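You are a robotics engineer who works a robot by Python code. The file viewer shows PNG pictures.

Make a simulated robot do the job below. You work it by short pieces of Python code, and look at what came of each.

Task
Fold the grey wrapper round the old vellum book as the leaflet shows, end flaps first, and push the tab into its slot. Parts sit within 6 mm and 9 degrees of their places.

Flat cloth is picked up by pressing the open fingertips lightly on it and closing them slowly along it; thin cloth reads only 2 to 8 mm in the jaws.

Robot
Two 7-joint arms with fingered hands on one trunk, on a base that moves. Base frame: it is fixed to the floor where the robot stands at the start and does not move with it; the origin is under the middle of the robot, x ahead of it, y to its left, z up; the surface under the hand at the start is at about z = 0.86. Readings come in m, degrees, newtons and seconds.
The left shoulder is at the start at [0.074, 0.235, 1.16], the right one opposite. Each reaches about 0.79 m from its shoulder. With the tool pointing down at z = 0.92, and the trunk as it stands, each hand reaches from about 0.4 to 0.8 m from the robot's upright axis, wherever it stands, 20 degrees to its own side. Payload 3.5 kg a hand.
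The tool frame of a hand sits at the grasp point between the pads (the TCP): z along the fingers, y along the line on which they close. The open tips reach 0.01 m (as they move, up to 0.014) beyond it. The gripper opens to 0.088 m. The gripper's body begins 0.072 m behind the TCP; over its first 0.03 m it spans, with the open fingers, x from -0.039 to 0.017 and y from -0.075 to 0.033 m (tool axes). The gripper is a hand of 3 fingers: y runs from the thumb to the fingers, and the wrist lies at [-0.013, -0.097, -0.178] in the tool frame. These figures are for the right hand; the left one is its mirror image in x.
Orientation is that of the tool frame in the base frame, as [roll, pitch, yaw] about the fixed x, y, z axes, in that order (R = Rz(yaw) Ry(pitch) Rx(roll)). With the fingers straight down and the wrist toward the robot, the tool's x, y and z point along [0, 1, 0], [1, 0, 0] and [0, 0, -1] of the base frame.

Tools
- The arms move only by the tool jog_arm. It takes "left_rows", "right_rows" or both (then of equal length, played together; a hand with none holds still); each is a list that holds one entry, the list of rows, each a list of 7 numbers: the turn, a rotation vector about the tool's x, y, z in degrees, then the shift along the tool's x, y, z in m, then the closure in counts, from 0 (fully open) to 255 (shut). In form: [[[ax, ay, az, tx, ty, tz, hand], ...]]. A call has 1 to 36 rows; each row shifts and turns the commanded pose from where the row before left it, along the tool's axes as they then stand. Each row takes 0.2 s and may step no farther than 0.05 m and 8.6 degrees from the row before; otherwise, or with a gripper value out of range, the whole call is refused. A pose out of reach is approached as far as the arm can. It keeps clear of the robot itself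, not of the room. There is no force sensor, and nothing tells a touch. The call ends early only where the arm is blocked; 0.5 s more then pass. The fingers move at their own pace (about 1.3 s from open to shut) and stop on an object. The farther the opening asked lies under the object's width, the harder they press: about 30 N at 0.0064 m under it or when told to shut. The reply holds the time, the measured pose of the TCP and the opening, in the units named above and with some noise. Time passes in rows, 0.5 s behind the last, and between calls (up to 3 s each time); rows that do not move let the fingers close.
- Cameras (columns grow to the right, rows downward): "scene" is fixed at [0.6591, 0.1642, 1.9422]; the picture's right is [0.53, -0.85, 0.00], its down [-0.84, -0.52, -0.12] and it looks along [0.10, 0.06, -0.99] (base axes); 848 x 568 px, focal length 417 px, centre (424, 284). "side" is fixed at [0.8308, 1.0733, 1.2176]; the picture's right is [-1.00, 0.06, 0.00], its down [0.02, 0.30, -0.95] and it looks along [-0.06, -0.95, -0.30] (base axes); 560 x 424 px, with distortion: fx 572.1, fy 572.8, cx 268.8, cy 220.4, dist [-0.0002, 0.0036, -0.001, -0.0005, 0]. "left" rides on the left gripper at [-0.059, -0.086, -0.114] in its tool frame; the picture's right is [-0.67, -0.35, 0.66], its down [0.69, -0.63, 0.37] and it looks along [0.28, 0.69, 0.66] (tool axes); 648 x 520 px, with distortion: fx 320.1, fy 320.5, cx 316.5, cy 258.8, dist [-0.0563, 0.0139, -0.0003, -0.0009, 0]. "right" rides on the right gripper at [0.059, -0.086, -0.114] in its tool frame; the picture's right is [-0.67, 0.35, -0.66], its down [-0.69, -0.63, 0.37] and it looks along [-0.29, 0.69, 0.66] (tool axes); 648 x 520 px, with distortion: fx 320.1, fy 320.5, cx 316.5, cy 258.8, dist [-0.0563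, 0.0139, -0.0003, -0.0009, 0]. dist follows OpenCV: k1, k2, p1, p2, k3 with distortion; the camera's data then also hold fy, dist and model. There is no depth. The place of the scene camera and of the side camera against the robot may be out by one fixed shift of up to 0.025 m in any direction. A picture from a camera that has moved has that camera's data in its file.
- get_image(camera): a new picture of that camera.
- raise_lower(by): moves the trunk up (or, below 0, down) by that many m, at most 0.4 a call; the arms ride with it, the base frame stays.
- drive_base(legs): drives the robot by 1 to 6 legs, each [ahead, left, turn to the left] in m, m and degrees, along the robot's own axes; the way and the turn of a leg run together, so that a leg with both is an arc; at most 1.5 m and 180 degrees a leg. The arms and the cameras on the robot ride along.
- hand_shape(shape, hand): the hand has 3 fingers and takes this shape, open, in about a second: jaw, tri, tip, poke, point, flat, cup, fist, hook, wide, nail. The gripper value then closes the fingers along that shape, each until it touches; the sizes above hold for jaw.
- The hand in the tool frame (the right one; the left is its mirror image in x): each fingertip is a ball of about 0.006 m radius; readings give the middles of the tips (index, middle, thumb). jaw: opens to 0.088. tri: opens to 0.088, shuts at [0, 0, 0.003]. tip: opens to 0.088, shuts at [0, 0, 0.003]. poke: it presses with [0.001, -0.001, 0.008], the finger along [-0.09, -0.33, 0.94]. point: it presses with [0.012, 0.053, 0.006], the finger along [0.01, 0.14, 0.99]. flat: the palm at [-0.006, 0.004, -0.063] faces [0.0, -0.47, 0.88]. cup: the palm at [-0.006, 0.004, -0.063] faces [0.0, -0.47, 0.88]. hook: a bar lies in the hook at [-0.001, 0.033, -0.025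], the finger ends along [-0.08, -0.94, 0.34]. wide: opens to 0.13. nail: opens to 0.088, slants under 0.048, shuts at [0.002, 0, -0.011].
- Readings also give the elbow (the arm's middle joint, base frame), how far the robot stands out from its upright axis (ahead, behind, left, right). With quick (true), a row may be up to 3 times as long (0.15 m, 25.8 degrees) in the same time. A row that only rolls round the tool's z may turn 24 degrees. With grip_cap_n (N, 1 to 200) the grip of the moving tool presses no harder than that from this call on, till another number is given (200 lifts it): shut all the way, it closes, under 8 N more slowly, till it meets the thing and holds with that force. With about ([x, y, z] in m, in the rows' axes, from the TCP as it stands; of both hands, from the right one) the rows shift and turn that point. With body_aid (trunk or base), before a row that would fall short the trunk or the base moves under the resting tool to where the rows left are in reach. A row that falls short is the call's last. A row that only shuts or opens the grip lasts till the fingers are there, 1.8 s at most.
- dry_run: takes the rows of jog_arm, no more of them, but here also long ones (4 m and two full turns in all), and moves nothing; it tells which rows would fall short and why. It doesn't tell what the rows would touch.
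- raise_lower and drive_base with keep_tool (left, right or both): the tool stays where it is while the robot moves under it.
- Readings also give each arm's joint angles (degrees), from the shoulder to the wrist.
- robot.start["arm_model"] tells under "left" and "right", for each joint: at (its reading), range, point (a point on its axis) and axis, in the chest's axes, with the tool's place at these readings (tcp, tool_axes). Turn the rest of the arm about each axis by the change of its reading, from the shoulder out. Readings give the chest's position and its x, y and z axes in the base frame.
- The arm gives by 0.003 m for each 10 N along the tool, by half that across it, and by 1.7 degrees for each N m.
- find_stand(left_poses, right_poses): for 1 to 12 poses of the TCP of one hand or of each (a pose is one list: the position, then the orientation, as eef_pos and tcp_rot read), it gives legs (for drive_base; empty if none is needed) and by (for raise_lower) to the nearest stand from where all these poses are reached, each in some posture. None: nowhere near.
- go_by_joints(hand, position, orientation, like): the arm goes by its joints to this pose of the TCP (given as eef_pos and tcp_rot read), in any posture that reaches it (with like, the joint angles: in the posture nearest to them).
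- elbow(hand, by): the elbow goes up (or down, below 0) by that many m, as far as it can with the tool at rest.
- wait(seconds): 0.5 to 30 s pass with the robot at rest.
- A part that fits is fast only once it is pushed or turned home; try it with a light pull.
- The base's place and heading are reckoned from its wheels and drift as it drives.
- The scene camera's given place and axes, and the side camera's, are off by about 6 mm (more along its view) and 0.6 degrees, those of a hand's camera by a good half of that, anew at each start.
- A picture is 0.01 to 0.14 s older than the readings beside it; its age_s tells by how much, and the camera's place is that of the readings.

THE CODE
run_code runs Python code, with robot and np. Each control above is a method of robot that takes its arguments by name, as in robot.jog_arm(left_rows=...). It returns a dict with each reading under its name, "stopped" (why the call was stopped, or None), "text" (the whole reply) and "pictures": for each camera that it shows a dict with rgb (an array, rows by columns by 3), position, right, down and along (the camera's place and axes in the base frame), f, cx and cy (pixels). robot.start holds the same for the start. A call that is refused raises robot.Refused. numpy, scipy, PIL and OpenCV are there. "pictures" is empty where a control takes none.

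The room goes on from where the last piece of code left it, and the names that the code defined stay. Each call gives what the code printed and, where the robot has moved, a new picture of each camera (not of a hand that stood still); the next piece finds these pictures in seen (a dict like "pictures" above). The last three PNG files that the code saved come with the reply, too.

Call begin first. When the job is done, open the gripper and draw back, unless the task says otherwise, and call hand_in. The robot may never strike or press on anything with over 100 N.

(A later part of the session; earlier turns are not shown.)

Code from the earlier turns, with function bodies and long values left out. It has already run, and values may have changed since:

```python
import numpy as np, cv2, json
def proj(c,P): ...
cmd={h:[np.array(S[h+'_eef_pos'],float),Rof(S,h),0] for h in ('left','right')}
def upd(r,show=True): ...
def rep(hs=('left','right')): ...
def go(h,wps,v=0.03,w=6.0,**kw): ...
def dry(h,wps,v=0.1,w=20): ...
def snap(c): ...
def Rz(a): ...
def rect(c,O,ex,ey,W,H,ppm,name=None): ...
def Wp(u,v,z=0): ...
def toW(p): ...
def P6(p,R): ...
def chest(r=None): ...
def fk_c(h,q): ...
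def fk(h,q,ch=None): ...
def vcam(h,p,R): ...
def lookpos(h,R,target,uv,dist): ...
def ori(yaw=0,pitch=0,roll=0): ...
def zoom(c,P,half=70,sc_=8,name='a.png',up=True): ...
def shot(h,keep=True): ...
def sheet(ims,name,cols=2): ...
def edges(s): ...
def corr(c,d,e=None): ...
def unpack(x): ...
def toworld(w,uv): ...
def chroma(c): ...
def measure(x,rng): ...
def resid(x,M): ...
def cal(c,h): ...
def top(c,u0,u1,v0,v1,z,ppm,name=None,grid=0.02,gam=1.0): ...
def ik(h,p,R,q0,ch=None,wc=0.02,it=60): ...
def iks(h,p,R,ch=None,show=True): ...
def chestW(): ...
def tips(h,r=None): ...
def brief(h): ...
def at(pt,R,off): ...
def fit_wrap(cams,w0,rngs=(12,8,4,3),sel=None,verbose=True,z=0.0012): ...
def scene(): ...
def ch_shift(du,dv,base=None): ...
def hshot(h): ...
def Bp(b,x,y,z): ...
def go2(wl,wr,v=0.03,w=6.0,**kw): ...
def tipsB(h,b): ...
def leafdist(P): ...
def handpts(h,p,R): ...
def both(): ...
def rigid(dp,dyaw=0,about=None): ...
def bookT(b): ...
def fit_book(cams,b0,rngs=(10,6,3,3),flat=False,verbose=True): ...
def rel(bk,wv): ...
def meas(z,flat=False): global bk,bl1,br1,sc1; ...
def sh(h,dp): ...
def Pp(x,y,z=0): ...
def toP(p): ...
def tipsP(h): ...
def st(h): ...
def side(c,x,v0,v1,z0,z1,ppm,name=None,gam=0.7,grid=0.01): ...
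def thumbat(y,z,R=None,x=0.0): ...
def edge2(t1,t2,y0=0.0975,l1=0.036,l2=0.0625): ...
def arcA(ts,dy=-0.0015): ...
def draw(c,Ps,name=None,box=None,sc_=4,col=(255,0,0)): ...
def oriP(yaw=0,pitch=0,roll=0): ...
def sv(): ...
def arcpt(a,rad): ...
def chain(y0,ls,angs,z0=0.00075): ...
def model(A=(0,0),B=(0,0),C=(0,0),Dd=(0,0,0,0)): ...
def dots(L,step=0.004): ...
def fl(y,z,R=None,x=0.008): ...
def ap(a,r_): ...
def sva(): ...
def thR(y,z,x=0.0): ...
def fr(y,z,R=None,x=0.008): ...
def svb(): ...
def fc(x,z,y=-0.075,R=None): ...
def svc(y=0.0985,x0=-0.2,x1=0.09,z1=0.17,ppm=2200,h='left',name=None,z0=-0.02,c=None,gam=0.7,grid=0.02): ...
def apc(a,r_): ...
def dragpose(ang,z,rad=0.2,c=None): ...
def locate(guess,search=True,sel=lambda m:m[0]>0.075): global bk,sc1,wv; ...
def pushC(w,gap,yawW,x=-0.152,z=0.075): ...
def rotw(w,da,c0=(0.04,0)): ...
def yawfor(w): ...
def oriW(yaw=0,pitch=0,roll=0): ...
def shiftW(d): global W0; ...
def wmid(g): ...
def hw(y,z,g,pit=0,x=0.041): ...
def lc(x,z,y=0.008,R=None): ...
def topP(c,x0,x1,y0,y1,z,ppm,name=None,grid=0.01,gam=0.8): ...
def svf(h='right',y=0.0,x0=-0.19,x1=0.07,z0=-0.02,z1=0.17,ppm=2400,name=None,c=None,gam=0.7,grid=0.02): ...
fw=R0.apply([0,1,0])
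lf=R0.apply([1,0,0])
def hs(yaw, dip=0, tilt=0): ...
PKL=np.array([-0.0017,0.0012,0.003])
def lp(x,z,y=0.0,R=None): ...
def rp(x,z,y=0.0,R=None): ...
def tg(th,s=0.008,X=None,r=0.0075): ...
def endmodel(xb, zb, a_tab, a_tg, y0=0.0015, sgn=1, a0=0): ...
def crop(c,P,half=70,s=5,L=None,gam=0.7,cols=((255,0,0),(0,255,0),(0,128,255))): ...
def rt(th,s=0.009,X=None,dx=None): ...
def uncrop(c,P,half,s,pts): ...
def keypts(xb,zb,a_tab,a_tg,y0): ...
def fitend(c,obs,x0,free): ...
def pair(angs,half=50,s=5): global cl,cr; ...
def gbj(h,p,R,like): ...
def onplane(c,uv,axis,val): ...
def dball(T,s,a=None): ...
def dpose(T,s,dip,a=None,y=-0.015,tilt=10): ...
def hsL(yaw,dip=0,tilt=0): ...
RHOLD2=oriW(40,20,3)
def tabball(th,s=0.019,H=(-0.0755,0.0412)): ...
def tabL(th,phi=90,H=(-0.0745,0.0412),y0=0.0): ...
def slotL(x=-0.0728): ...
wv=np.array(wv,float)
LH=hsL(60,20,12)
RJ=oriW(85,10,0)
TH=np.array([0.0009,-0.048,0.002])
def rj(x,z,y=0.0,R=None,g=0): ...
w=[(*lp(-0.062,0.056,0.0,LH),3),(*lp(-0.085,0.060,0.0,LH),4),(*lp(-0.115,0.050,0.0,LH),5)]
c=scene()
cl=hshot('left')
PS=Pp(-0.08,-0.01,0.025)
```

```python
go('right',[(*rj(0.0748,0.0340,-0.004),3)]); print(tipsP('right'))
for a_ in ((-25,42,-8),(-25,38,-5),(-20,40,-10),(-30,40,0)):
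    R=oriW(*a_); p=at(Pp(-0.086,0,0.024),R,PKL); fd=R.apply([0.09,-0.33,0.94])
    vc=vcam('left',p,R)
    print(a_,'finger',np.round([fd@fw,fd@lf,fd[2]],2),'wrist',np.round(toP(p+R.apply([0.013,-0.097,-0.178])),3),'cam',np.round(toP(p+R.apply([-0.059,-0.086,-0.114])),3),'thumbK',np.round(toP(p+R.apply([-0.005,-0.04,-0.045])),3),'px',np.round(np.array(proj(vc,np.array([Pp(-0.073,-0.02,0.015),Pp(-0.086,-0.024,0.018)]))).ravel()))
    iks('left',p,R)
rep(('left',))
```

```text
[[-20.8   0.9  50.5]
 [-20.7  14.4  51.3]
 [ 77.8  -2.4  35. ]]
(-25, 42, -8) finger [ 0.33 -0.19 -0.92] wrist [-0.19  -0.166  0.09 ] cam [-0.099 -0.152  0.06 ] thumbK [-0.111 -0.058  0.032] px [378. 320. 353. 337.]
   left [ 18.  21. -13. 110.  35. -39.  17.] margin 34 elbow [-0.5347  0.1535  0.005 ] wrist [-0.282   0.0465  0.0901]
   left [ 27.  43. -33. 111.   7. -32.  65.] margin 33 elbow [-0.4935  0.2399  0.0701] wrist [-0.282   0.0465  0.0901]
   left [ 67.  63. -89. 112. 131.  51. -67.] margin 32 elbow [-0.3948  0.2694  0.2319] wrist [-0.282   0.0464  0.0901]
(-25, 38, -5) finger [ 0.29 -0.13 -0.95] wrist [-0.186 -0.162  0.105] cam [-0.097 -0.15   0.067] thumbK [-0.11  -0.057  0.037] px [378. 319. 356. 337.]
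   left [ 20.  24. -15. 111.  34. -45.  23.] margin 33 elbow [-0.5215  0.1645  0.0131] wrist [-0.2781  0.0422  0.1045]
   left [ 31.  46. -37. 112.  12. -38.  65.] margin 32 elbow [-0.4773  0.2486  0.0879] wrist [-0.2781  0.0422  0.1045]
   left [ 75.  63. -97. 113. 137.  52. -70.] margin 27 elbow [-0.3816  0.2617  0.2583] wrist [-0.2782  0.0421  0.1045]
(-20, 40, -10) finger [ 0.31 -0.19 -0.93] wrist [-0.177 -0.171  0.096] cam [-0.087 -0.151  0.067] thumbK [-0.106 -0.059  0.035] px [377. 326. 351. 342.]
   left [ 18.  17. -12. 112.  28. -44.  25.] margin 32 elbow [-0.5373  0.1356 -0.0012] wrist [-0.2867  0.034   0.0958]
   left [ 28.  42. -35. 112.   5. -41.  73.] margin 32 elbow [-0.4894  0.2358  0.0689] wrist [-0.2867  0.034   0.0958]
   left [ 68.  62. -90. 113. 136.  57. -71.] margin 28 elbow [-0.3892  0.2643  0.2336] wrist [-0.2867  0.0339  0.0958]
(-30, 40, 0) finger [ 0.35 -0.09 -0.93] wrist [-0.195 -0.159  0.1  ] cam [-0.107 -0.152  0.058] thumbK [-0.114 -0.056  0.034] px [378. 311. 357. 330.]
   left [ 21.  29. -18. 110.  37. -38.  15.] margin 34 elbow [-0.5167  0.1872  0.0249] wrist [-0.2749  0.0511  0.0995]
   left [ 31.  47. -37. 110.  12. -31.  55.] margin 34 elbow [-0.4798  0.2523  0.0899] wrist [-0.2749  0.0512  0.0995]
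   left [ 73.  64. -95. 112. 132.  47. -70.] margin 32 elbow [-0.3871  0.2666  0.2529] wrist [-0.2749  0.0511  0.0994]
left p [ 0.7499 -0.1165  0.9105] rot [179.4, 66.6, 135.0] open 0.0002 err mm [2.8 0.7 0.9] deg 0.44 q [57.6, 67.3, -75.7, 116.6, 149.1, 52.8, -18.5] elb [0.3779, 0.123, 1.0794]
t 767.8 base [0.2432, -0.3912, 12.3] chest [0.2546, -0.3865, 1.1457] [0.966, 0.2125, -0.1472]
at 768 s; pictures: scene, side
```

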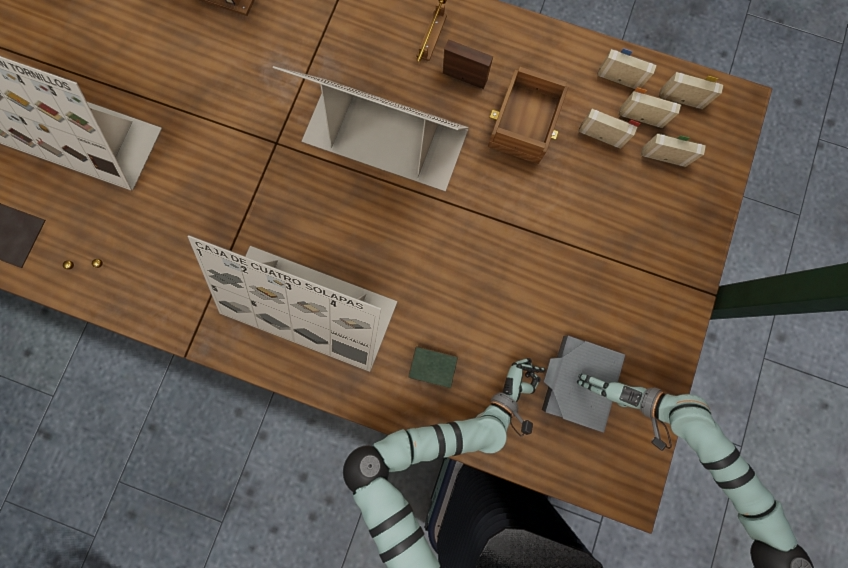

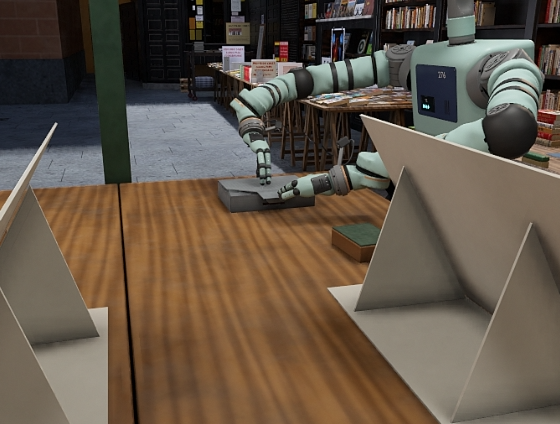

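```python
LV=oriW(-25,42,-8)
w=[(*lp(-0.118,0.055,0.0,LV),12),(*lp(-0.113,0.035,0.0,LV),4)]
print(dry('left',w)); go('left',w); st('left'); rep(('left',)); print(tipsP('right'))
cl=hshot('left')
def prof(c,y=-0.024,ppm=11000):
    return np.array(svf('left',y=y,x0=-0.112,x1=-0.055,z0=0.0,z1=0.058,ppm=ppm,c=c,grid=0.005))
sheet([crop(cl,PS,L=[tabL(30,H=(-0.0755,0.0435)),slotL(-0.0728)],half=80,s=4),prof(cl)],'a.png',cols=2)
```

```text
every row is in reach
left fingertips at the last pose, as now bent (base frame): [[0.751, -0.121, 0.893], [0.726, -0.102, 0.922], [0.726, -0.115, 0.92]]
l cmdP [-115.9   -1.8   36.2] err [ 2.5 -1.8 -1.4] rot [ 0.1 -0.3  0.2] idx [-111.6   -1.3   32. ] thumb [-123.2  -23.2   58.7] tool [-2.6 -2.7  1.9] [ -4.9  -3.1 -34.5]
left p [ 0.7512 -0.1195  0.8948] rot [137.8, 7.8, 78.3] open 0.0002 err mm [ 2.8 -1.3 -1.4] deg 0.37 q [69.0, 67.9, -91.1, 113.9, 129.7, 49.8, -63.3] elb [0.3997, 0.1213, 1.1077]
t 771.5 base [0.2432, -0.3912, 12.3] chest [0.2549, -0.3868, 1.1461] [0.966, 0.2125, -0.1471]
[[-20.3   1.   50.2]
 [-20.8  15.6  50.2]
 [ 75.1  -3.7  35.6]]
at 772 s; pictures: scene, right, left, side, a.png
```

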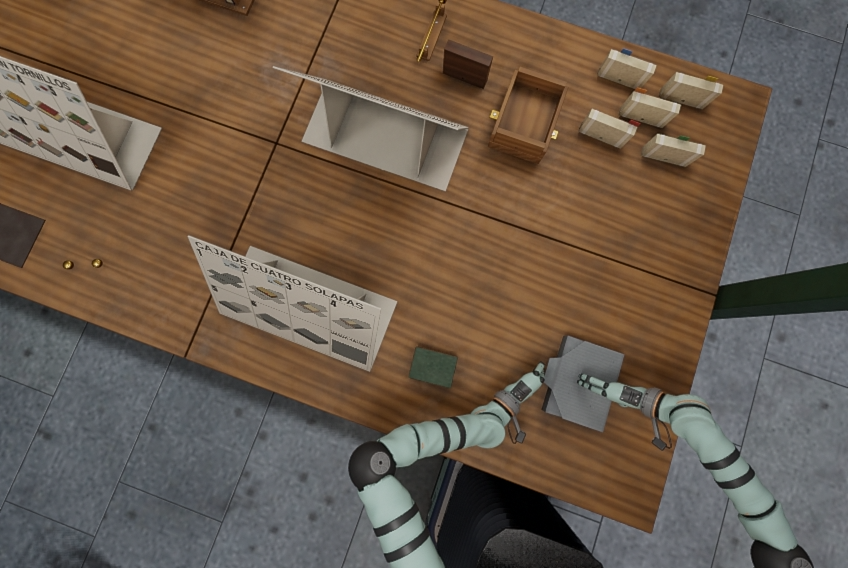

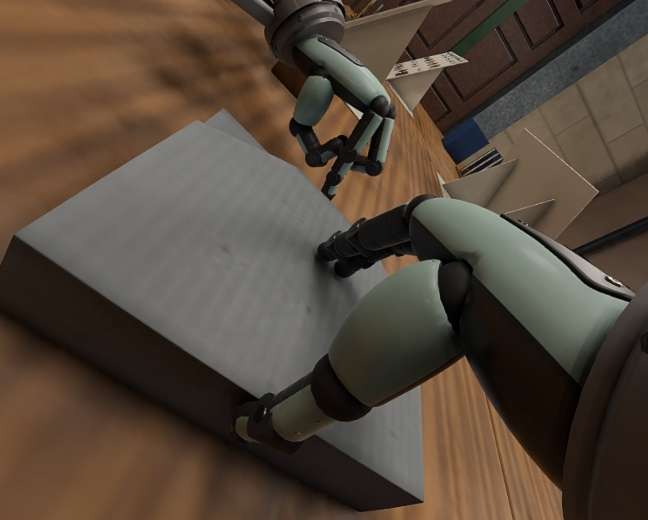

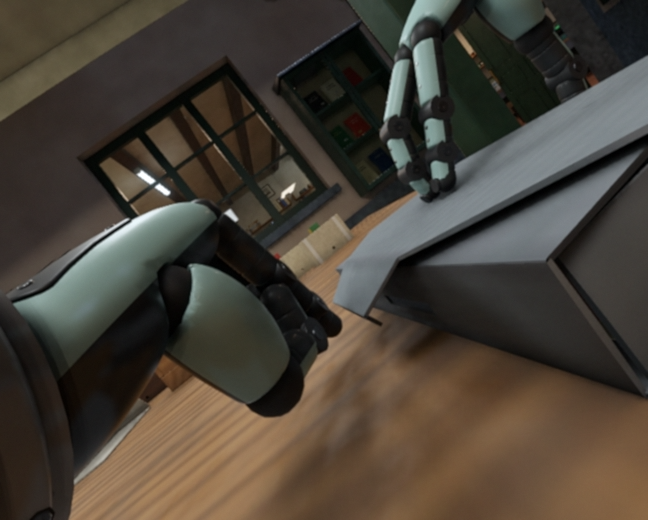

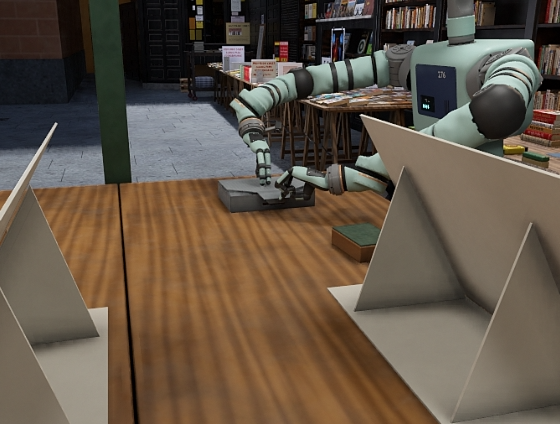

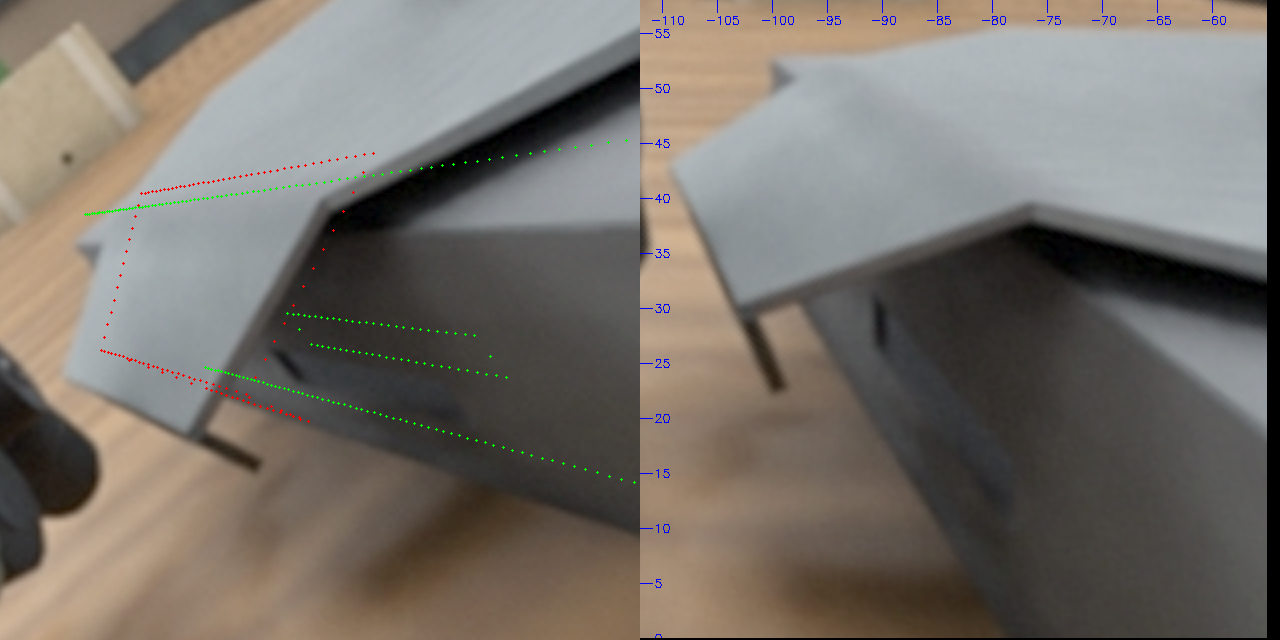

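```python
def lr(x,z,y=0.0): return lp(x/1000-0.002,z/1000+0.0015,y,LV)
w=[(*lr(-110,45),3),(*lr(-103,45),2),(*lr(-102,38.5),2),(*lr(-101,34),2),(*lr(-99.8,30.9),2),(*lr(-97.5,29),2)]
print(dry('left',w)); go('left',w); st('left'); print(tipsP('right'))
cl=hshot('left')
def prof(c,y=-0.024,ppm=12000):
    return np.array(svf('left',y=y,x0=-0.112,x1=-0.060,z0=0.0,z1=0.053,ppm=ppm,c=c,grid=0.005,gam=0.55))
print(np.round(toP(np.array(cl['position']))*1000,1))
sheet([crop(cl,PS,half=80,s=4,gam=0.55),prof(cl)],'a.png',cols=2)
```

```text
every row is in reach
left fingertips at the last pose, as now bent (base frame): [[0.752, -0.134, 0.889], [0.729, -0.114, 0.917], [0.73, -0.128, 0.915]]
l cmdP [-102.4   -1.8   31.7] err [ 2.9  0.1 -0.5] rot [ 0.1 -0.3  0.3] idx [-100.2    0.6   29.3] thumb [-111.6  -22.8   55.1] tool [-2.  -1.1  2. ] [ -4.9  -3.1 -34.5]
[[-20.8   0.8  50.4]
 [-19.4  15.   51.1]
 [ 74.6  -3.9  36. ]]
[-109.4 -148.5   66.1]
at 777 s; pictures: scene, left, side, a.png
```

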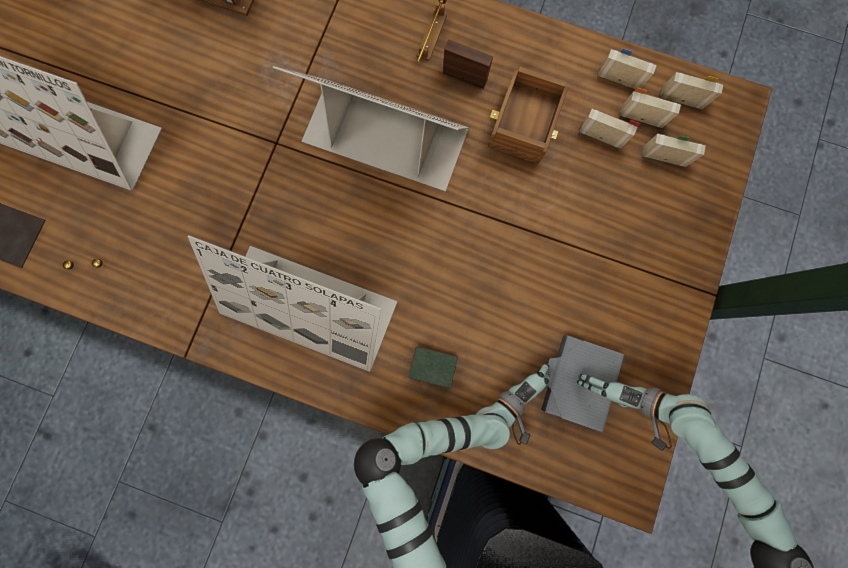

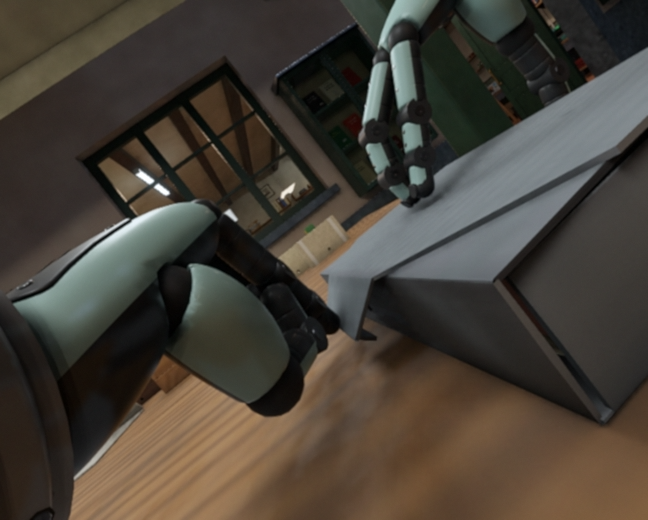

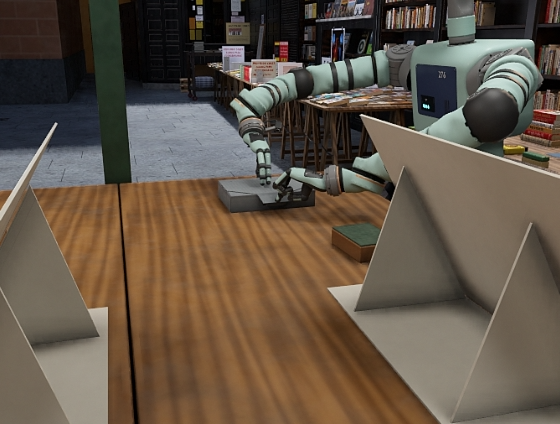

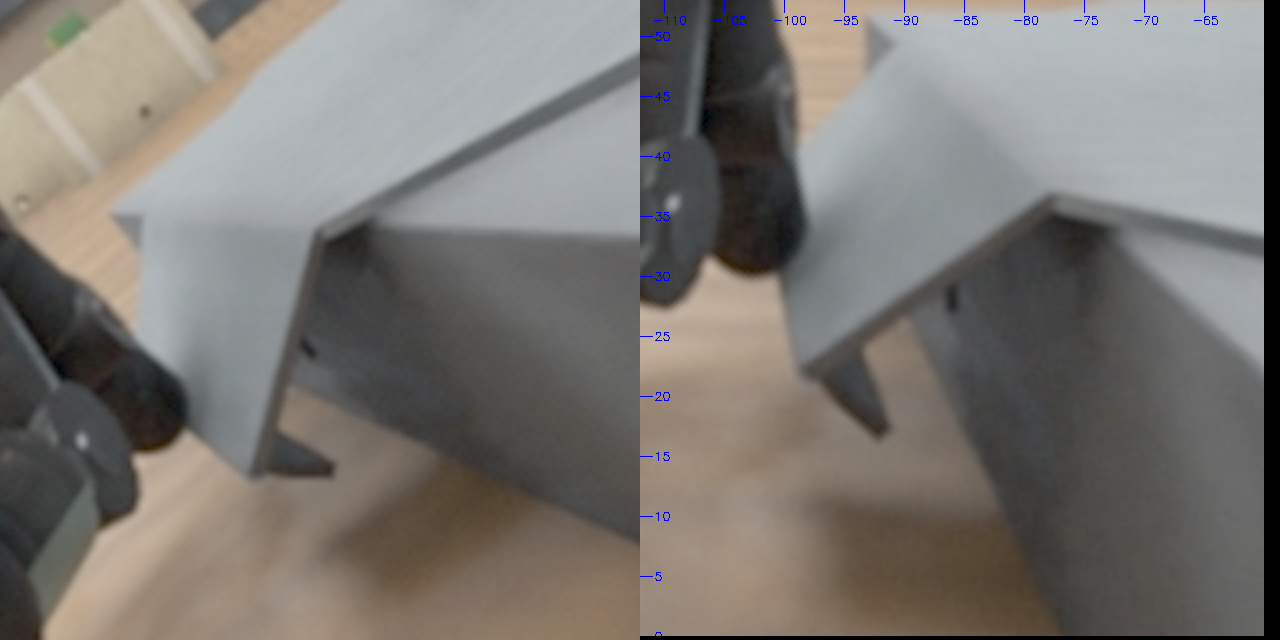

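```python
go('left',[(*lr(-94.5,28.3),2),(*lr(-91.5,27.8),2)]); st('left'); print(tipsP('right'))
cl=hshot('left')
def avgshot(h,n=4):
    cs=[hshot(h) for _ in range(n)]
    c=dict(cs[-1]); c['rgb']=np.mean([x['rgb'].astype(float) for x in cs],0).round().astype(np.uint8); return c
def boost(im,lo=2,hi=80):
    g=im.astype(float); a_,b_=np.percentile(g,lo),np.percentile(g,hi); return np.clip((g-a_)/(b_-a_)*255,0,255).astype(np.uint8)
def prof(c,y=-0.024,ppm=12000):
    return np.array(svf('left',y=y,x0=-0.112,x1=-0.060,z0=-0.003,z1=0.050,ppm=ppm,c=c,grid=0.005,gam=0.55))
cl=avgshot('left')
print(np.round(toP(np.array(cl['position']))*1000,1))
sheet([boost(crop(cl,PS,half=64,s=5,gam=0.55),1,60),prof(cl)],'a.png',cols=2)
```

```text
l cmdP [-96.4  -1.8  30.5] err [ 2.9  0.5 -0.8] rot [ 0.1 -0.3  0.3] idx [-93.7   4.7  29.7] thumb [-106.   -22.8   53.6] tool [-1.4  3.3  3.2] [ -4.9  -3.1 -34.5]
[[-20.6   0.8  50.2]
 [-19.3  15.1  50.9]
 [ 74.7  -3.9  35.8]]
[-103.2 -149.6   64. ]
at 780 s; pictures: scene, left, side, a.png
```

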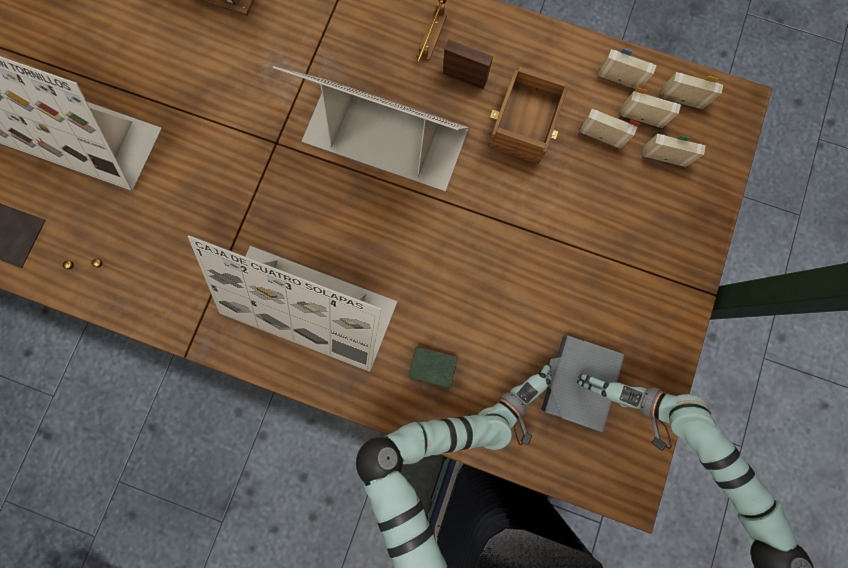

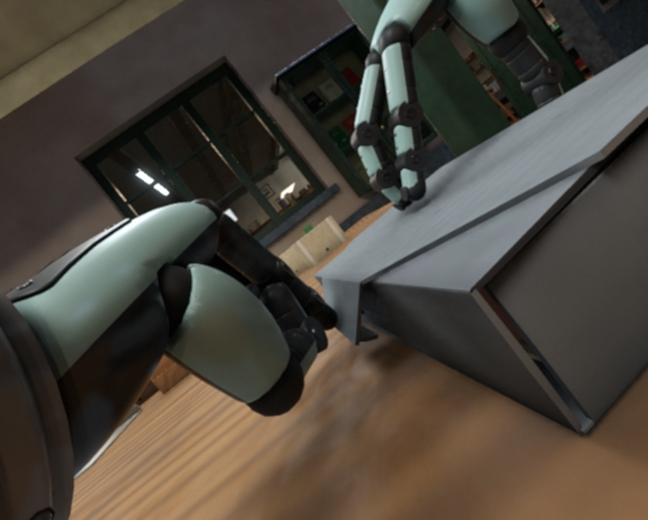

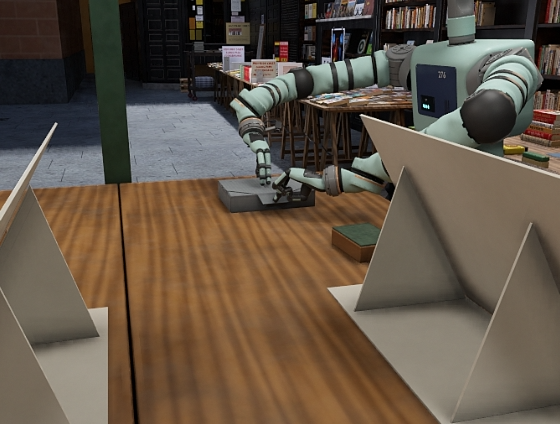

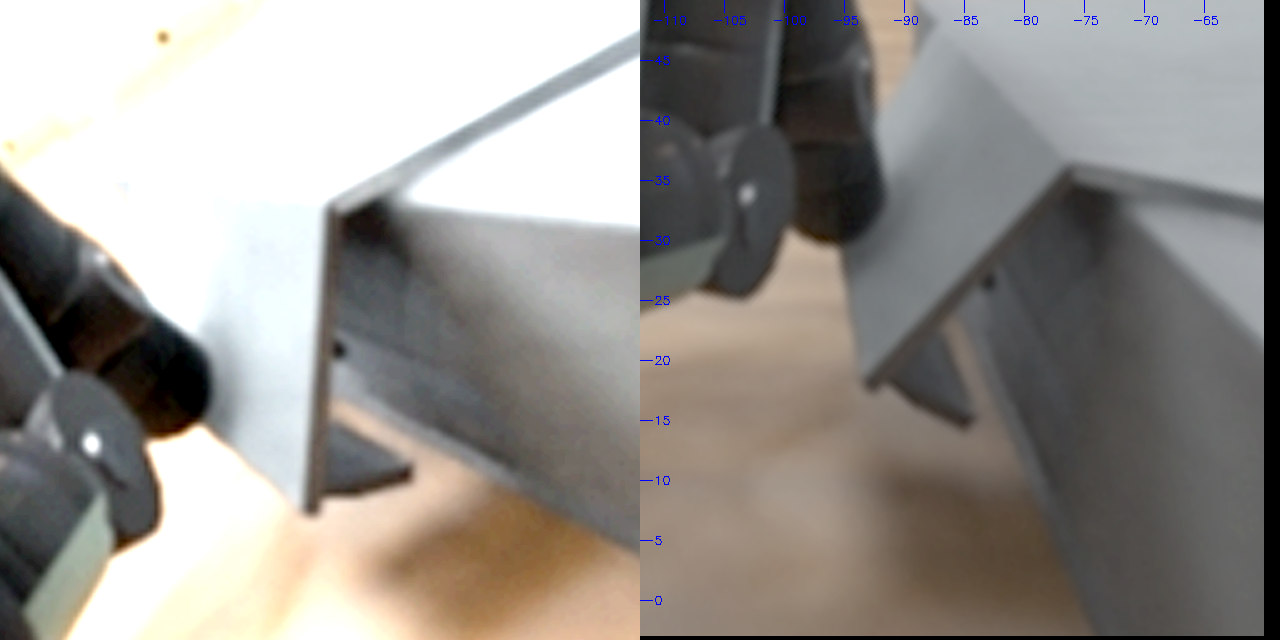

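```python
for n,uv in (('top near',(472,291)),('bottom near',(585,432))):
    print(n,np.round(onplane(cl,uv,1,-0.0985)*1000,1))
go('left',[(*lr(-95.0,24.0),2),(*lr(-97.0,20.5),2),(*lr(-96.0,19.5),2)]); st('left'); print(tipsP('right'))
cl=avgshot('left')
print(np.round(toP(np.array(cl['position']))*1000,1))
sheet([boost(crop(cl,PS,half=64,s=5,gam=0.55),1,60),prof(cl)],'a.png',cols=2)
```

```text
top near [-77.1 -98.5  38.4]
bottom near [-75.3 -98.5   1.3]
l cmdP [-100.9   -1.8   22.2] err [1.6 0.1 1.4] rot [ 0.1 -0.3  0.3] idx [-97.8   3.4  23.6] thumb [-110.1  -24.1   47.5] tool [-1.4  3.3  3.2] [ -4.9  -3.1 -34.5]
[[-20.5   0.9  50.2]
 [-19.2  15.1  50.9]
 [ 74.9  -3.8  35.8]]
[-106.3 -149.3   57.8]
at 784 s; pictures: scene, left, side, a.png
```

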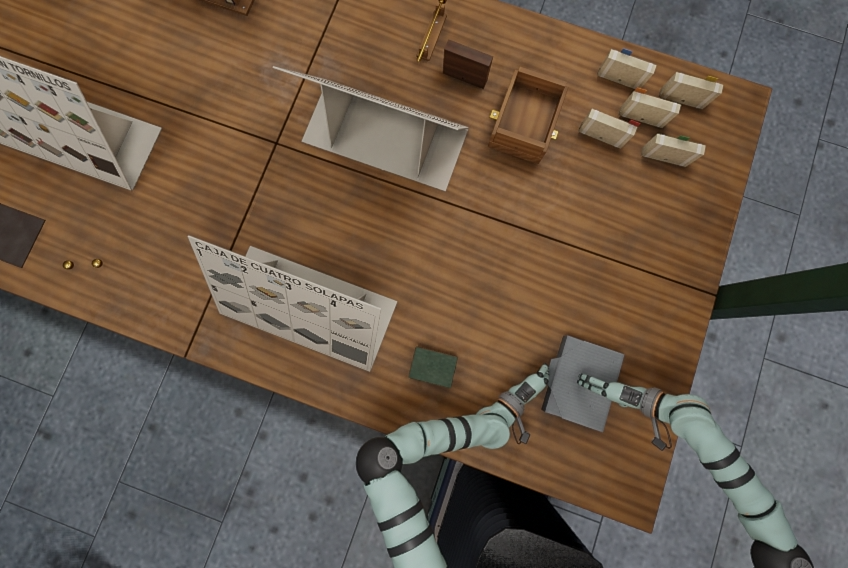

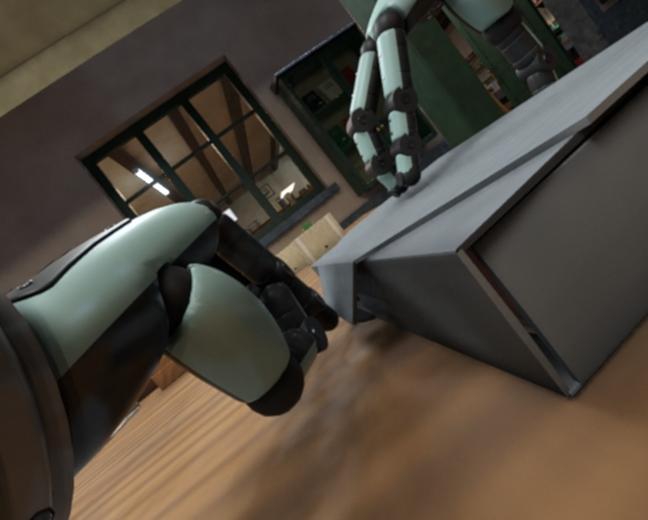

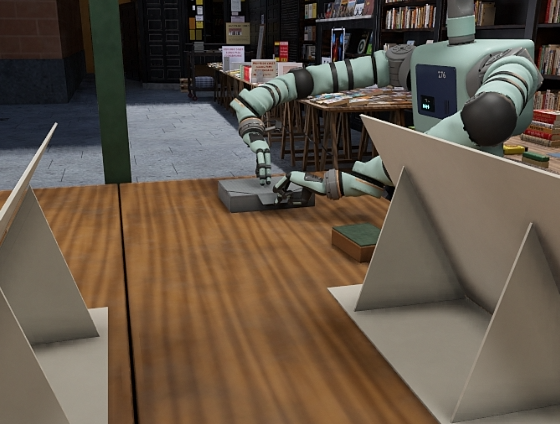

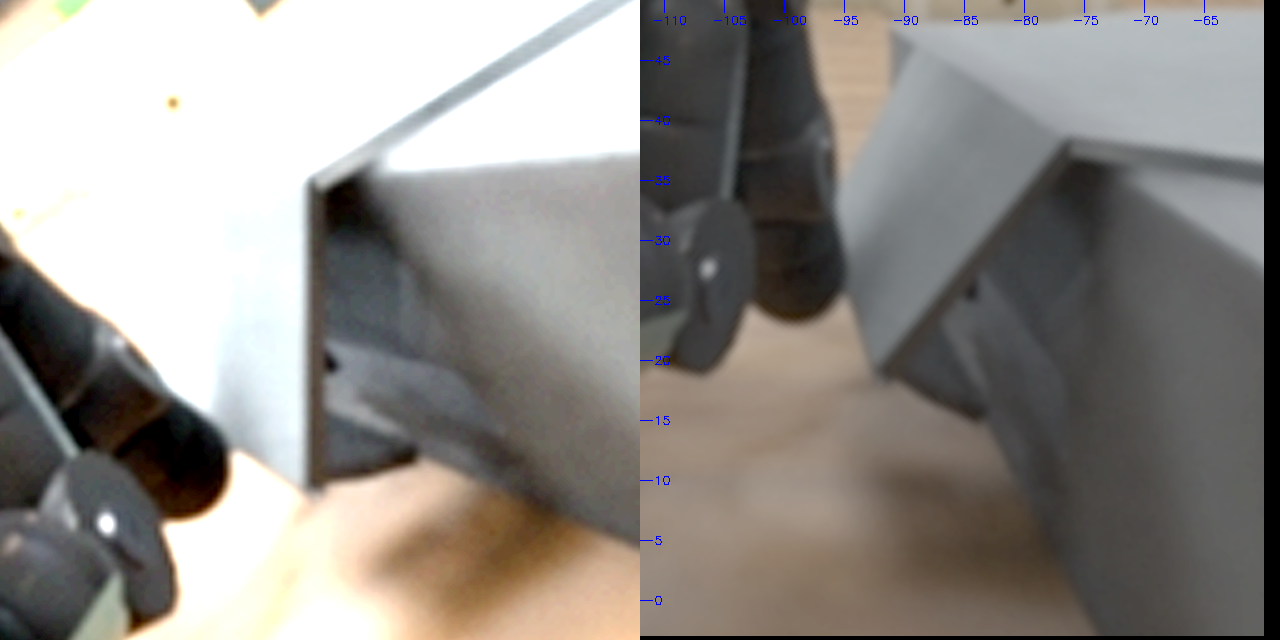

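```python
go('left',[(*lr(-97.5,16.5),2),(*lr(-96.5,15.5),2)]); st('left')
cl0=hshot('left')
go('left',[(*lr(-94.0,17.5),3)]); st('left'); print(tipsP('right'))
cl=avgshot('left')
print(np.round(toP(np.array(cl0['position']))*1000,1),np.round(toP(np.array(cl['position']))*1000,1))
sheet([prof(cl0),prof(cl),boost(crop(cl,PS,half=63,s=5,gam=0.55),1,60)],'a.png',cols=3)
```

```text
l cmdP [-101.4   -1.8   18.2] err [ 1.4 -0.3 -0.1] rot [ 0.1 -0.3  0.3] idx [-98.    3.2  18.1] thumb [-110.3  -24.2   42. ] tool [-1.4  3.3  3.2] [ -4.9  -3.1 -34.5]
l cmdP [-98.9  -1.8  20.2] err [ 2.2 -0.5 -0.9] rot [ 0.1 -0.3  0.3] idx [-96.2   3.2  19. ] thumb [-107.5  -23.4   43.2] tool [-0.8  2.3  2.6] [ -4.9  -3.1 -34.5]
[[-20.5   0.9  50.3]
 [-19.2  15.1  51. ]
 [ 74.9  -3.8  35.9]]
[-108.5 -149.5   53. ] [-104.5 -149.6   55.2]
at 789 s; pictures: scene, side, a.png
```

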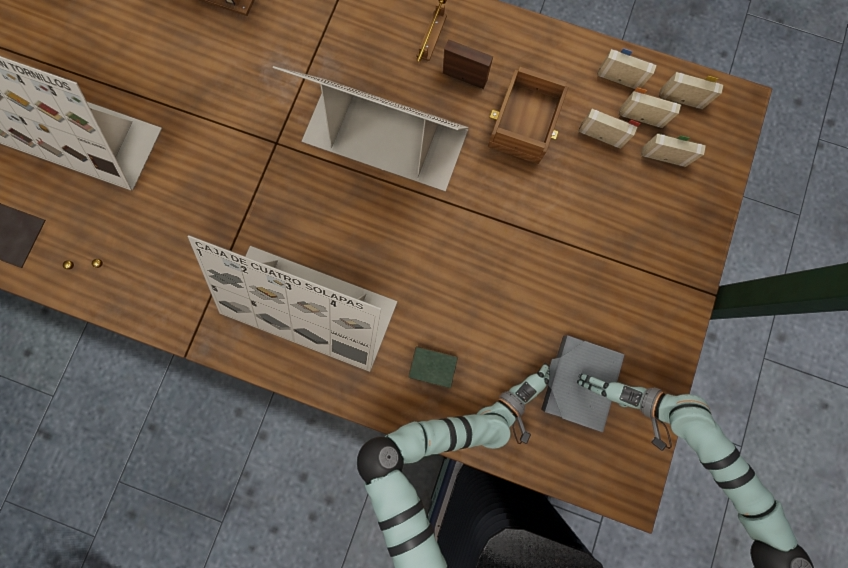

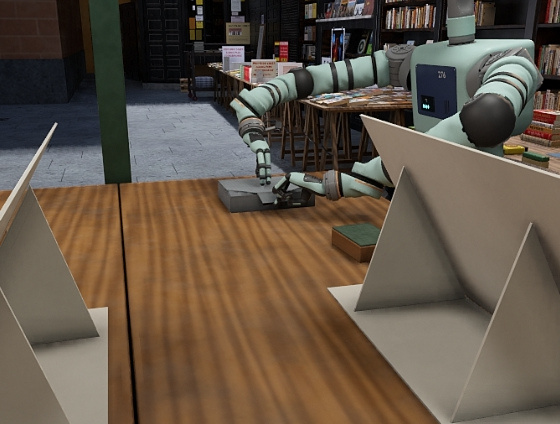

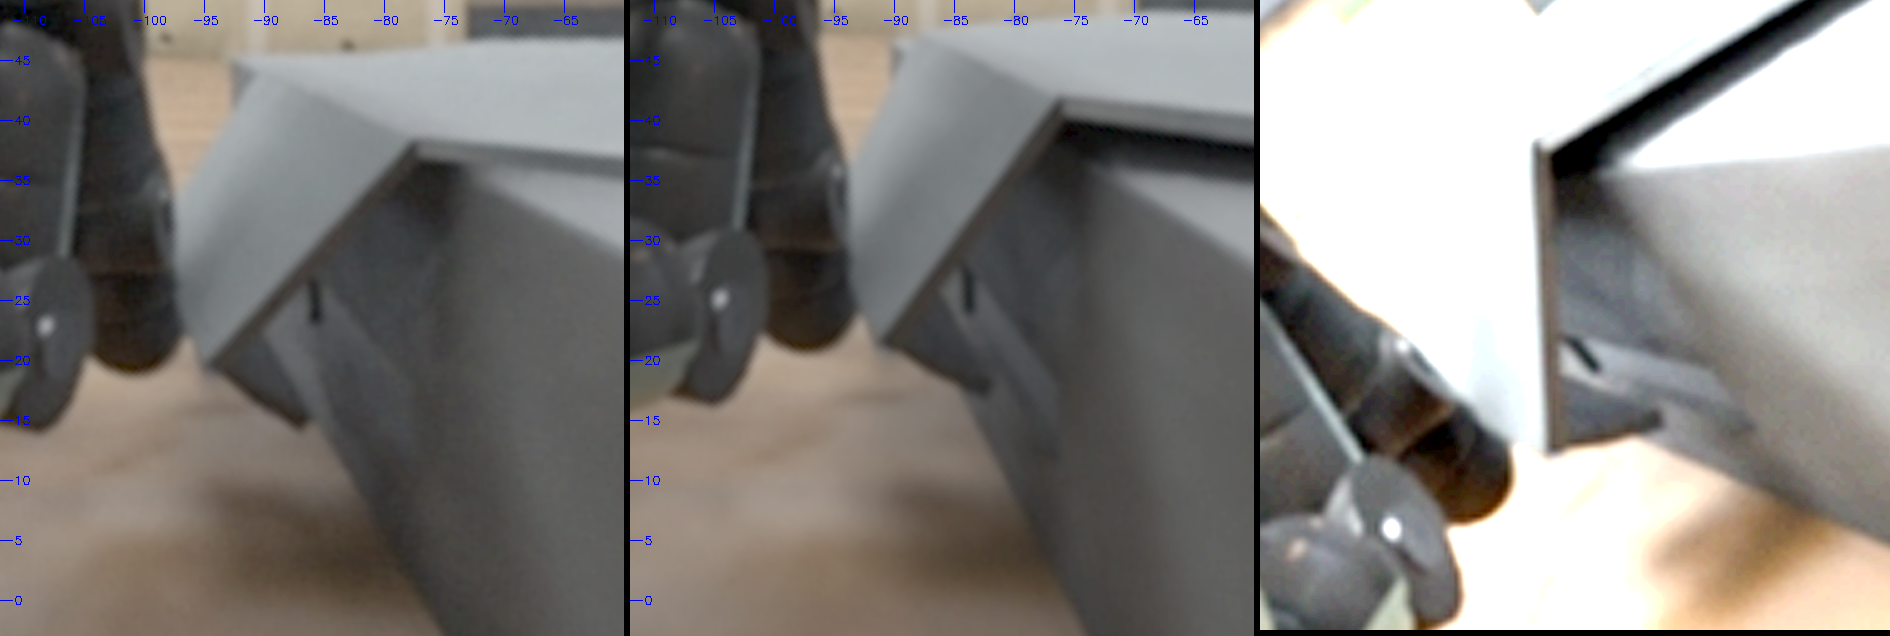

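```python
go('left',[(*lr(-90.5,17.0),2),(*lr(-87.5,16.3),2)]); st('left'); print(tipsP('right'))
cl=avgshot('left')
print(np.round(toP(np.array(cl['position']))*1000,1))
sheet([prof(cl),boost(crop(cl,PS,half=63,s=5,gam=0.55),1,60)],'a.png',cols=2)
```

```text
l cmdP [-92.4  -1.8  19. ] err [ 3.  -0.1  0.1] rot [ 0.2 -0.3  0.6] idx [-90.1   3.9  18.8] thumb [-101.2  -22.8   43. ] tool [-0.8  2.3  2.6] [ -4.9  -3.1 -34.5]
[[-20.6   0.9  50.3]
 [-19.3  15.2  51. ]
 [ 74.8  -3.8  35.9]]
[ -99.7 -148.9   54. ]
at 792 s; pictures: scene, left, side, a.png
```

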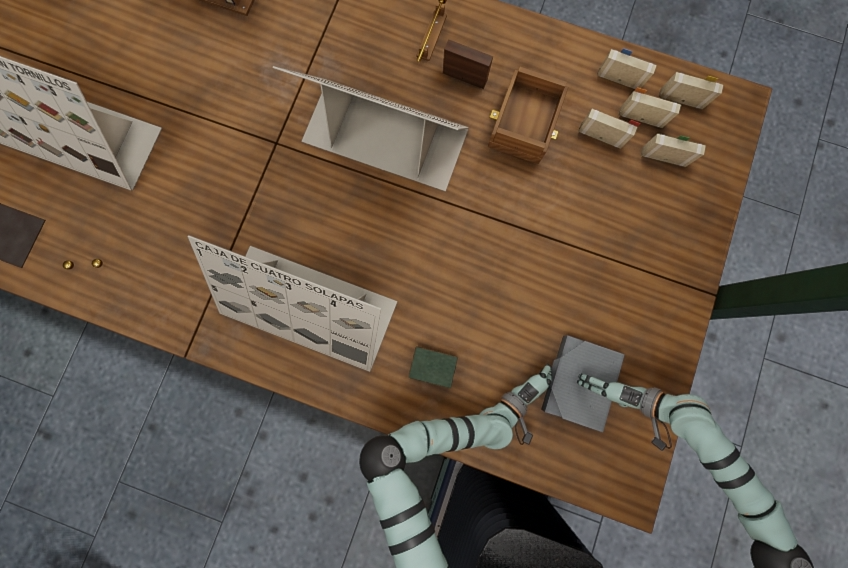

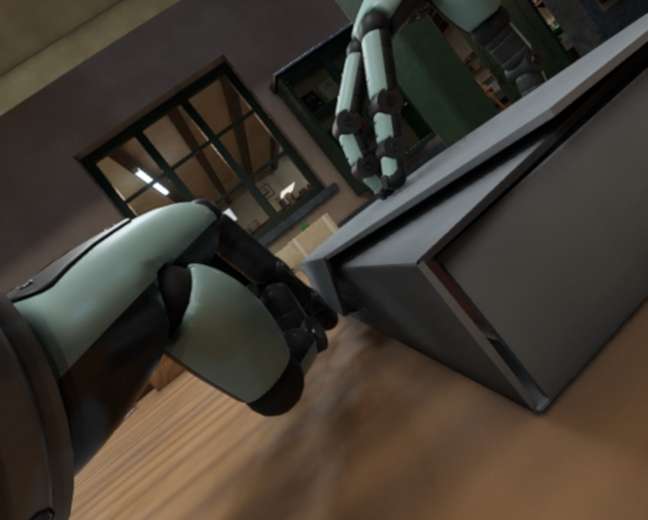

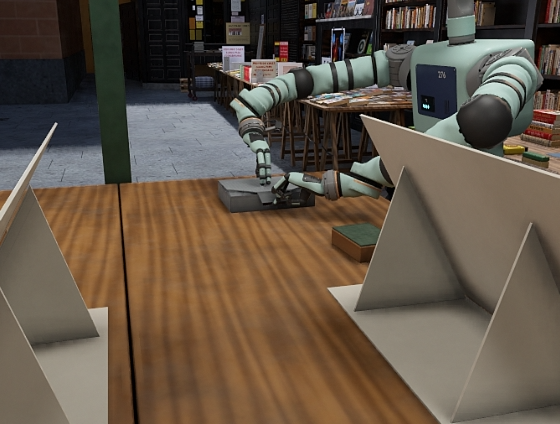

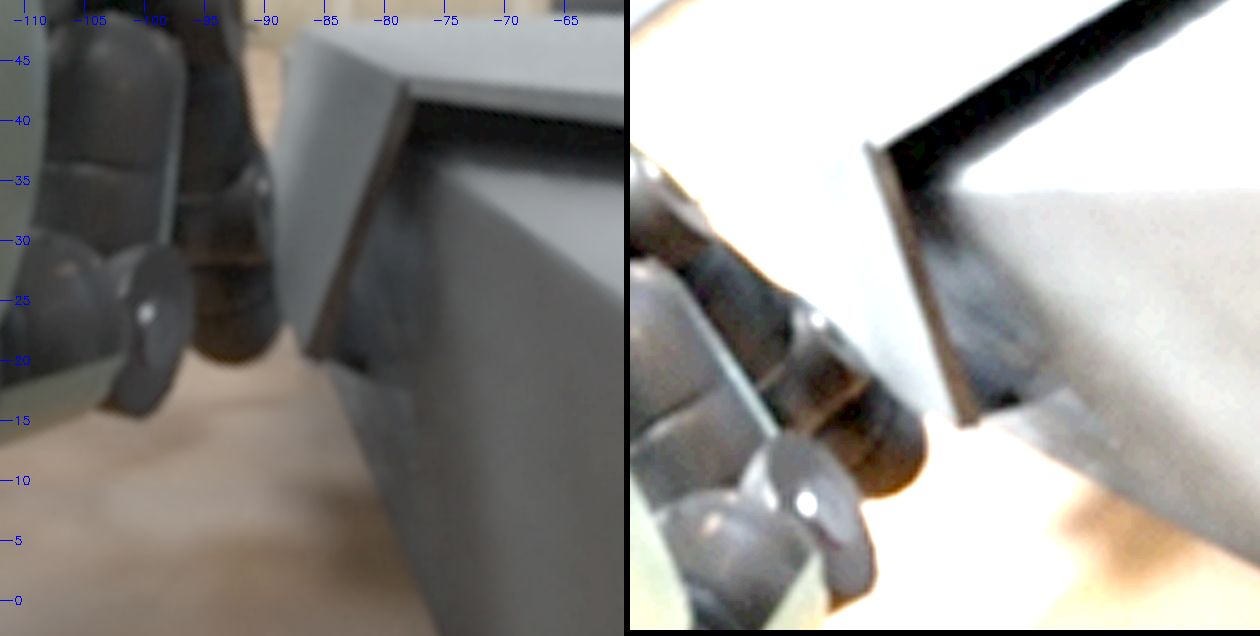

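```python
go2([(*lr(-87.5,14.8),3)],[(*rj(0.0748,0.0322,-0.004),3)]); st('left'); print(tipsP('right'))
cl=avgshot('left')
print(np.round(toP(np.array(cl['position']))*1000,1))
sheet([prof(cl),boost(crop(cl,PS,half=63,s=5,gam=0.55),1,60)],'a.png',cols=2)
```

```text
l cmdP [-92.4  -1.8  17.5] err [ 2.1 -0.9 -2. ] rot [ 0.3 -0.3  0.6] idx [-88.9   3.2  14.5] thumb [-100.4  -23.7   39.4] tool [-1.   2.   3.4] [ -4.9  -3.1 -34.5]
[[-20.7   0.4  48.6]
 [-19.4  14.   48.9]
 [ 75.6  -2.9  34. ]]
[ -99.  -147.5   52.8]
at 795 s; pictures: scene, side, a.png
```

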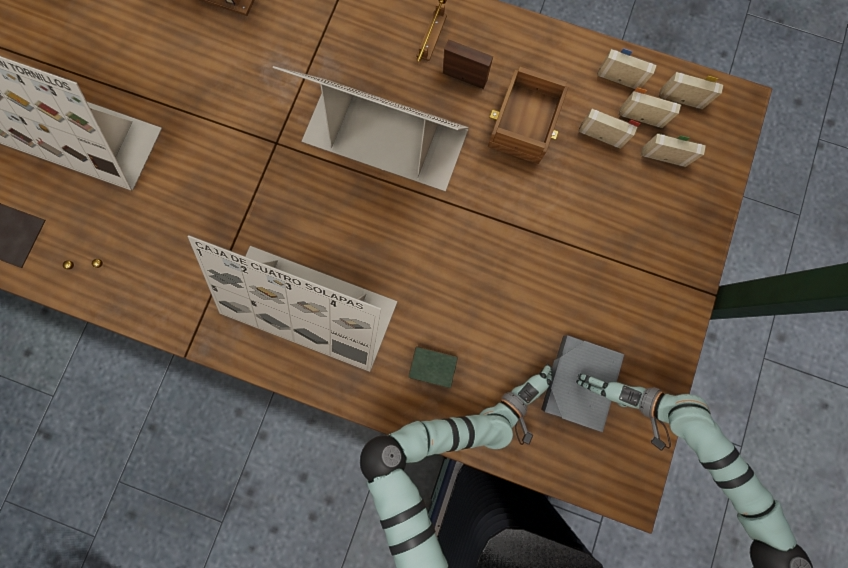

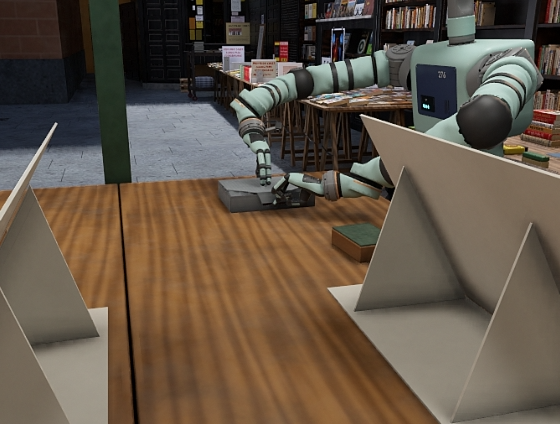

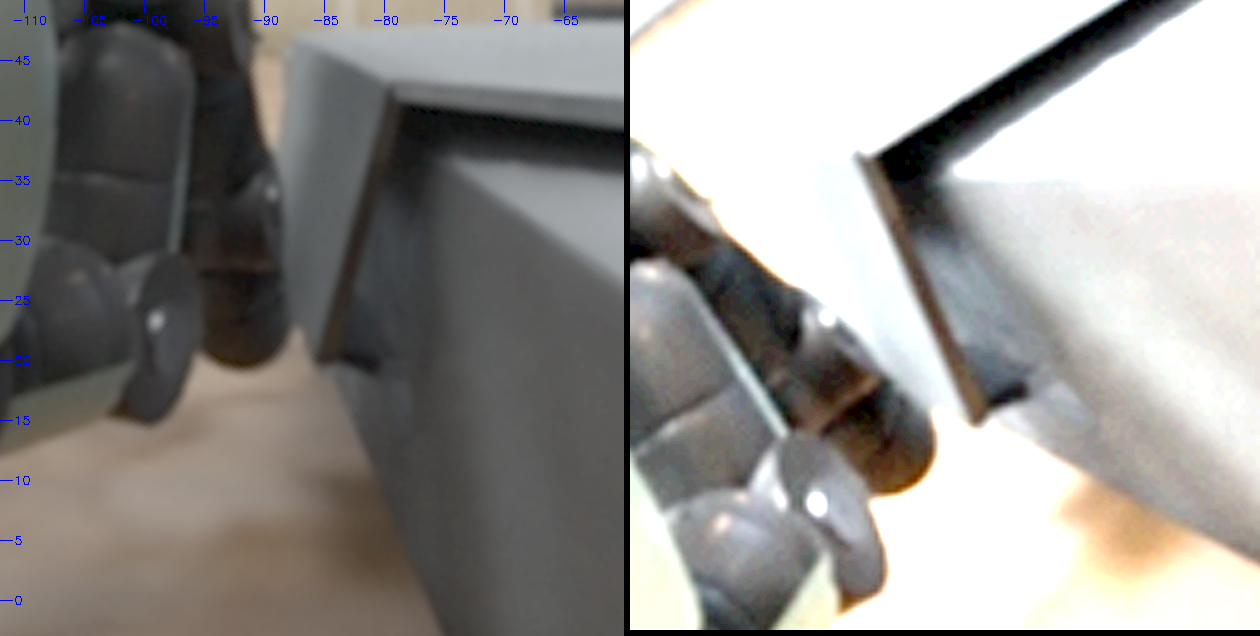

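```python
go('left',[(*lr(-84.5,15.5),2),(*lr(-81.5,16.0),2)]); st('left'); print(tipsP('right'))
cl=avgshot('left')
print(np.round(toP(np.array(cl['position']))*1000,1))
sheet([prof(cl),boost(crop(cl,PS,half=63,s=5,gam=0.55),1,60)],'a.png',cols=2)
```

```text
l cmdP [-86.4  -1.8  18.7] err [ 3.1  1.3 -2.3] rot [ 0.3 -0.3  0.7] idx [-84.3   3.8  14.9] thumb [-96.6 -22.6  40.3] tool [-1.9  1.6  3.8] [ -4.9  -3.1 -34.5]
[[-21.2   0.6  48.1]
 [-19.9  14.1  48.4]
 [ 75.2  -2.6  34.5]]
[ -93.8 -147.6   53.4]
at 799 s; pictures: scene, left, side, a.png
```

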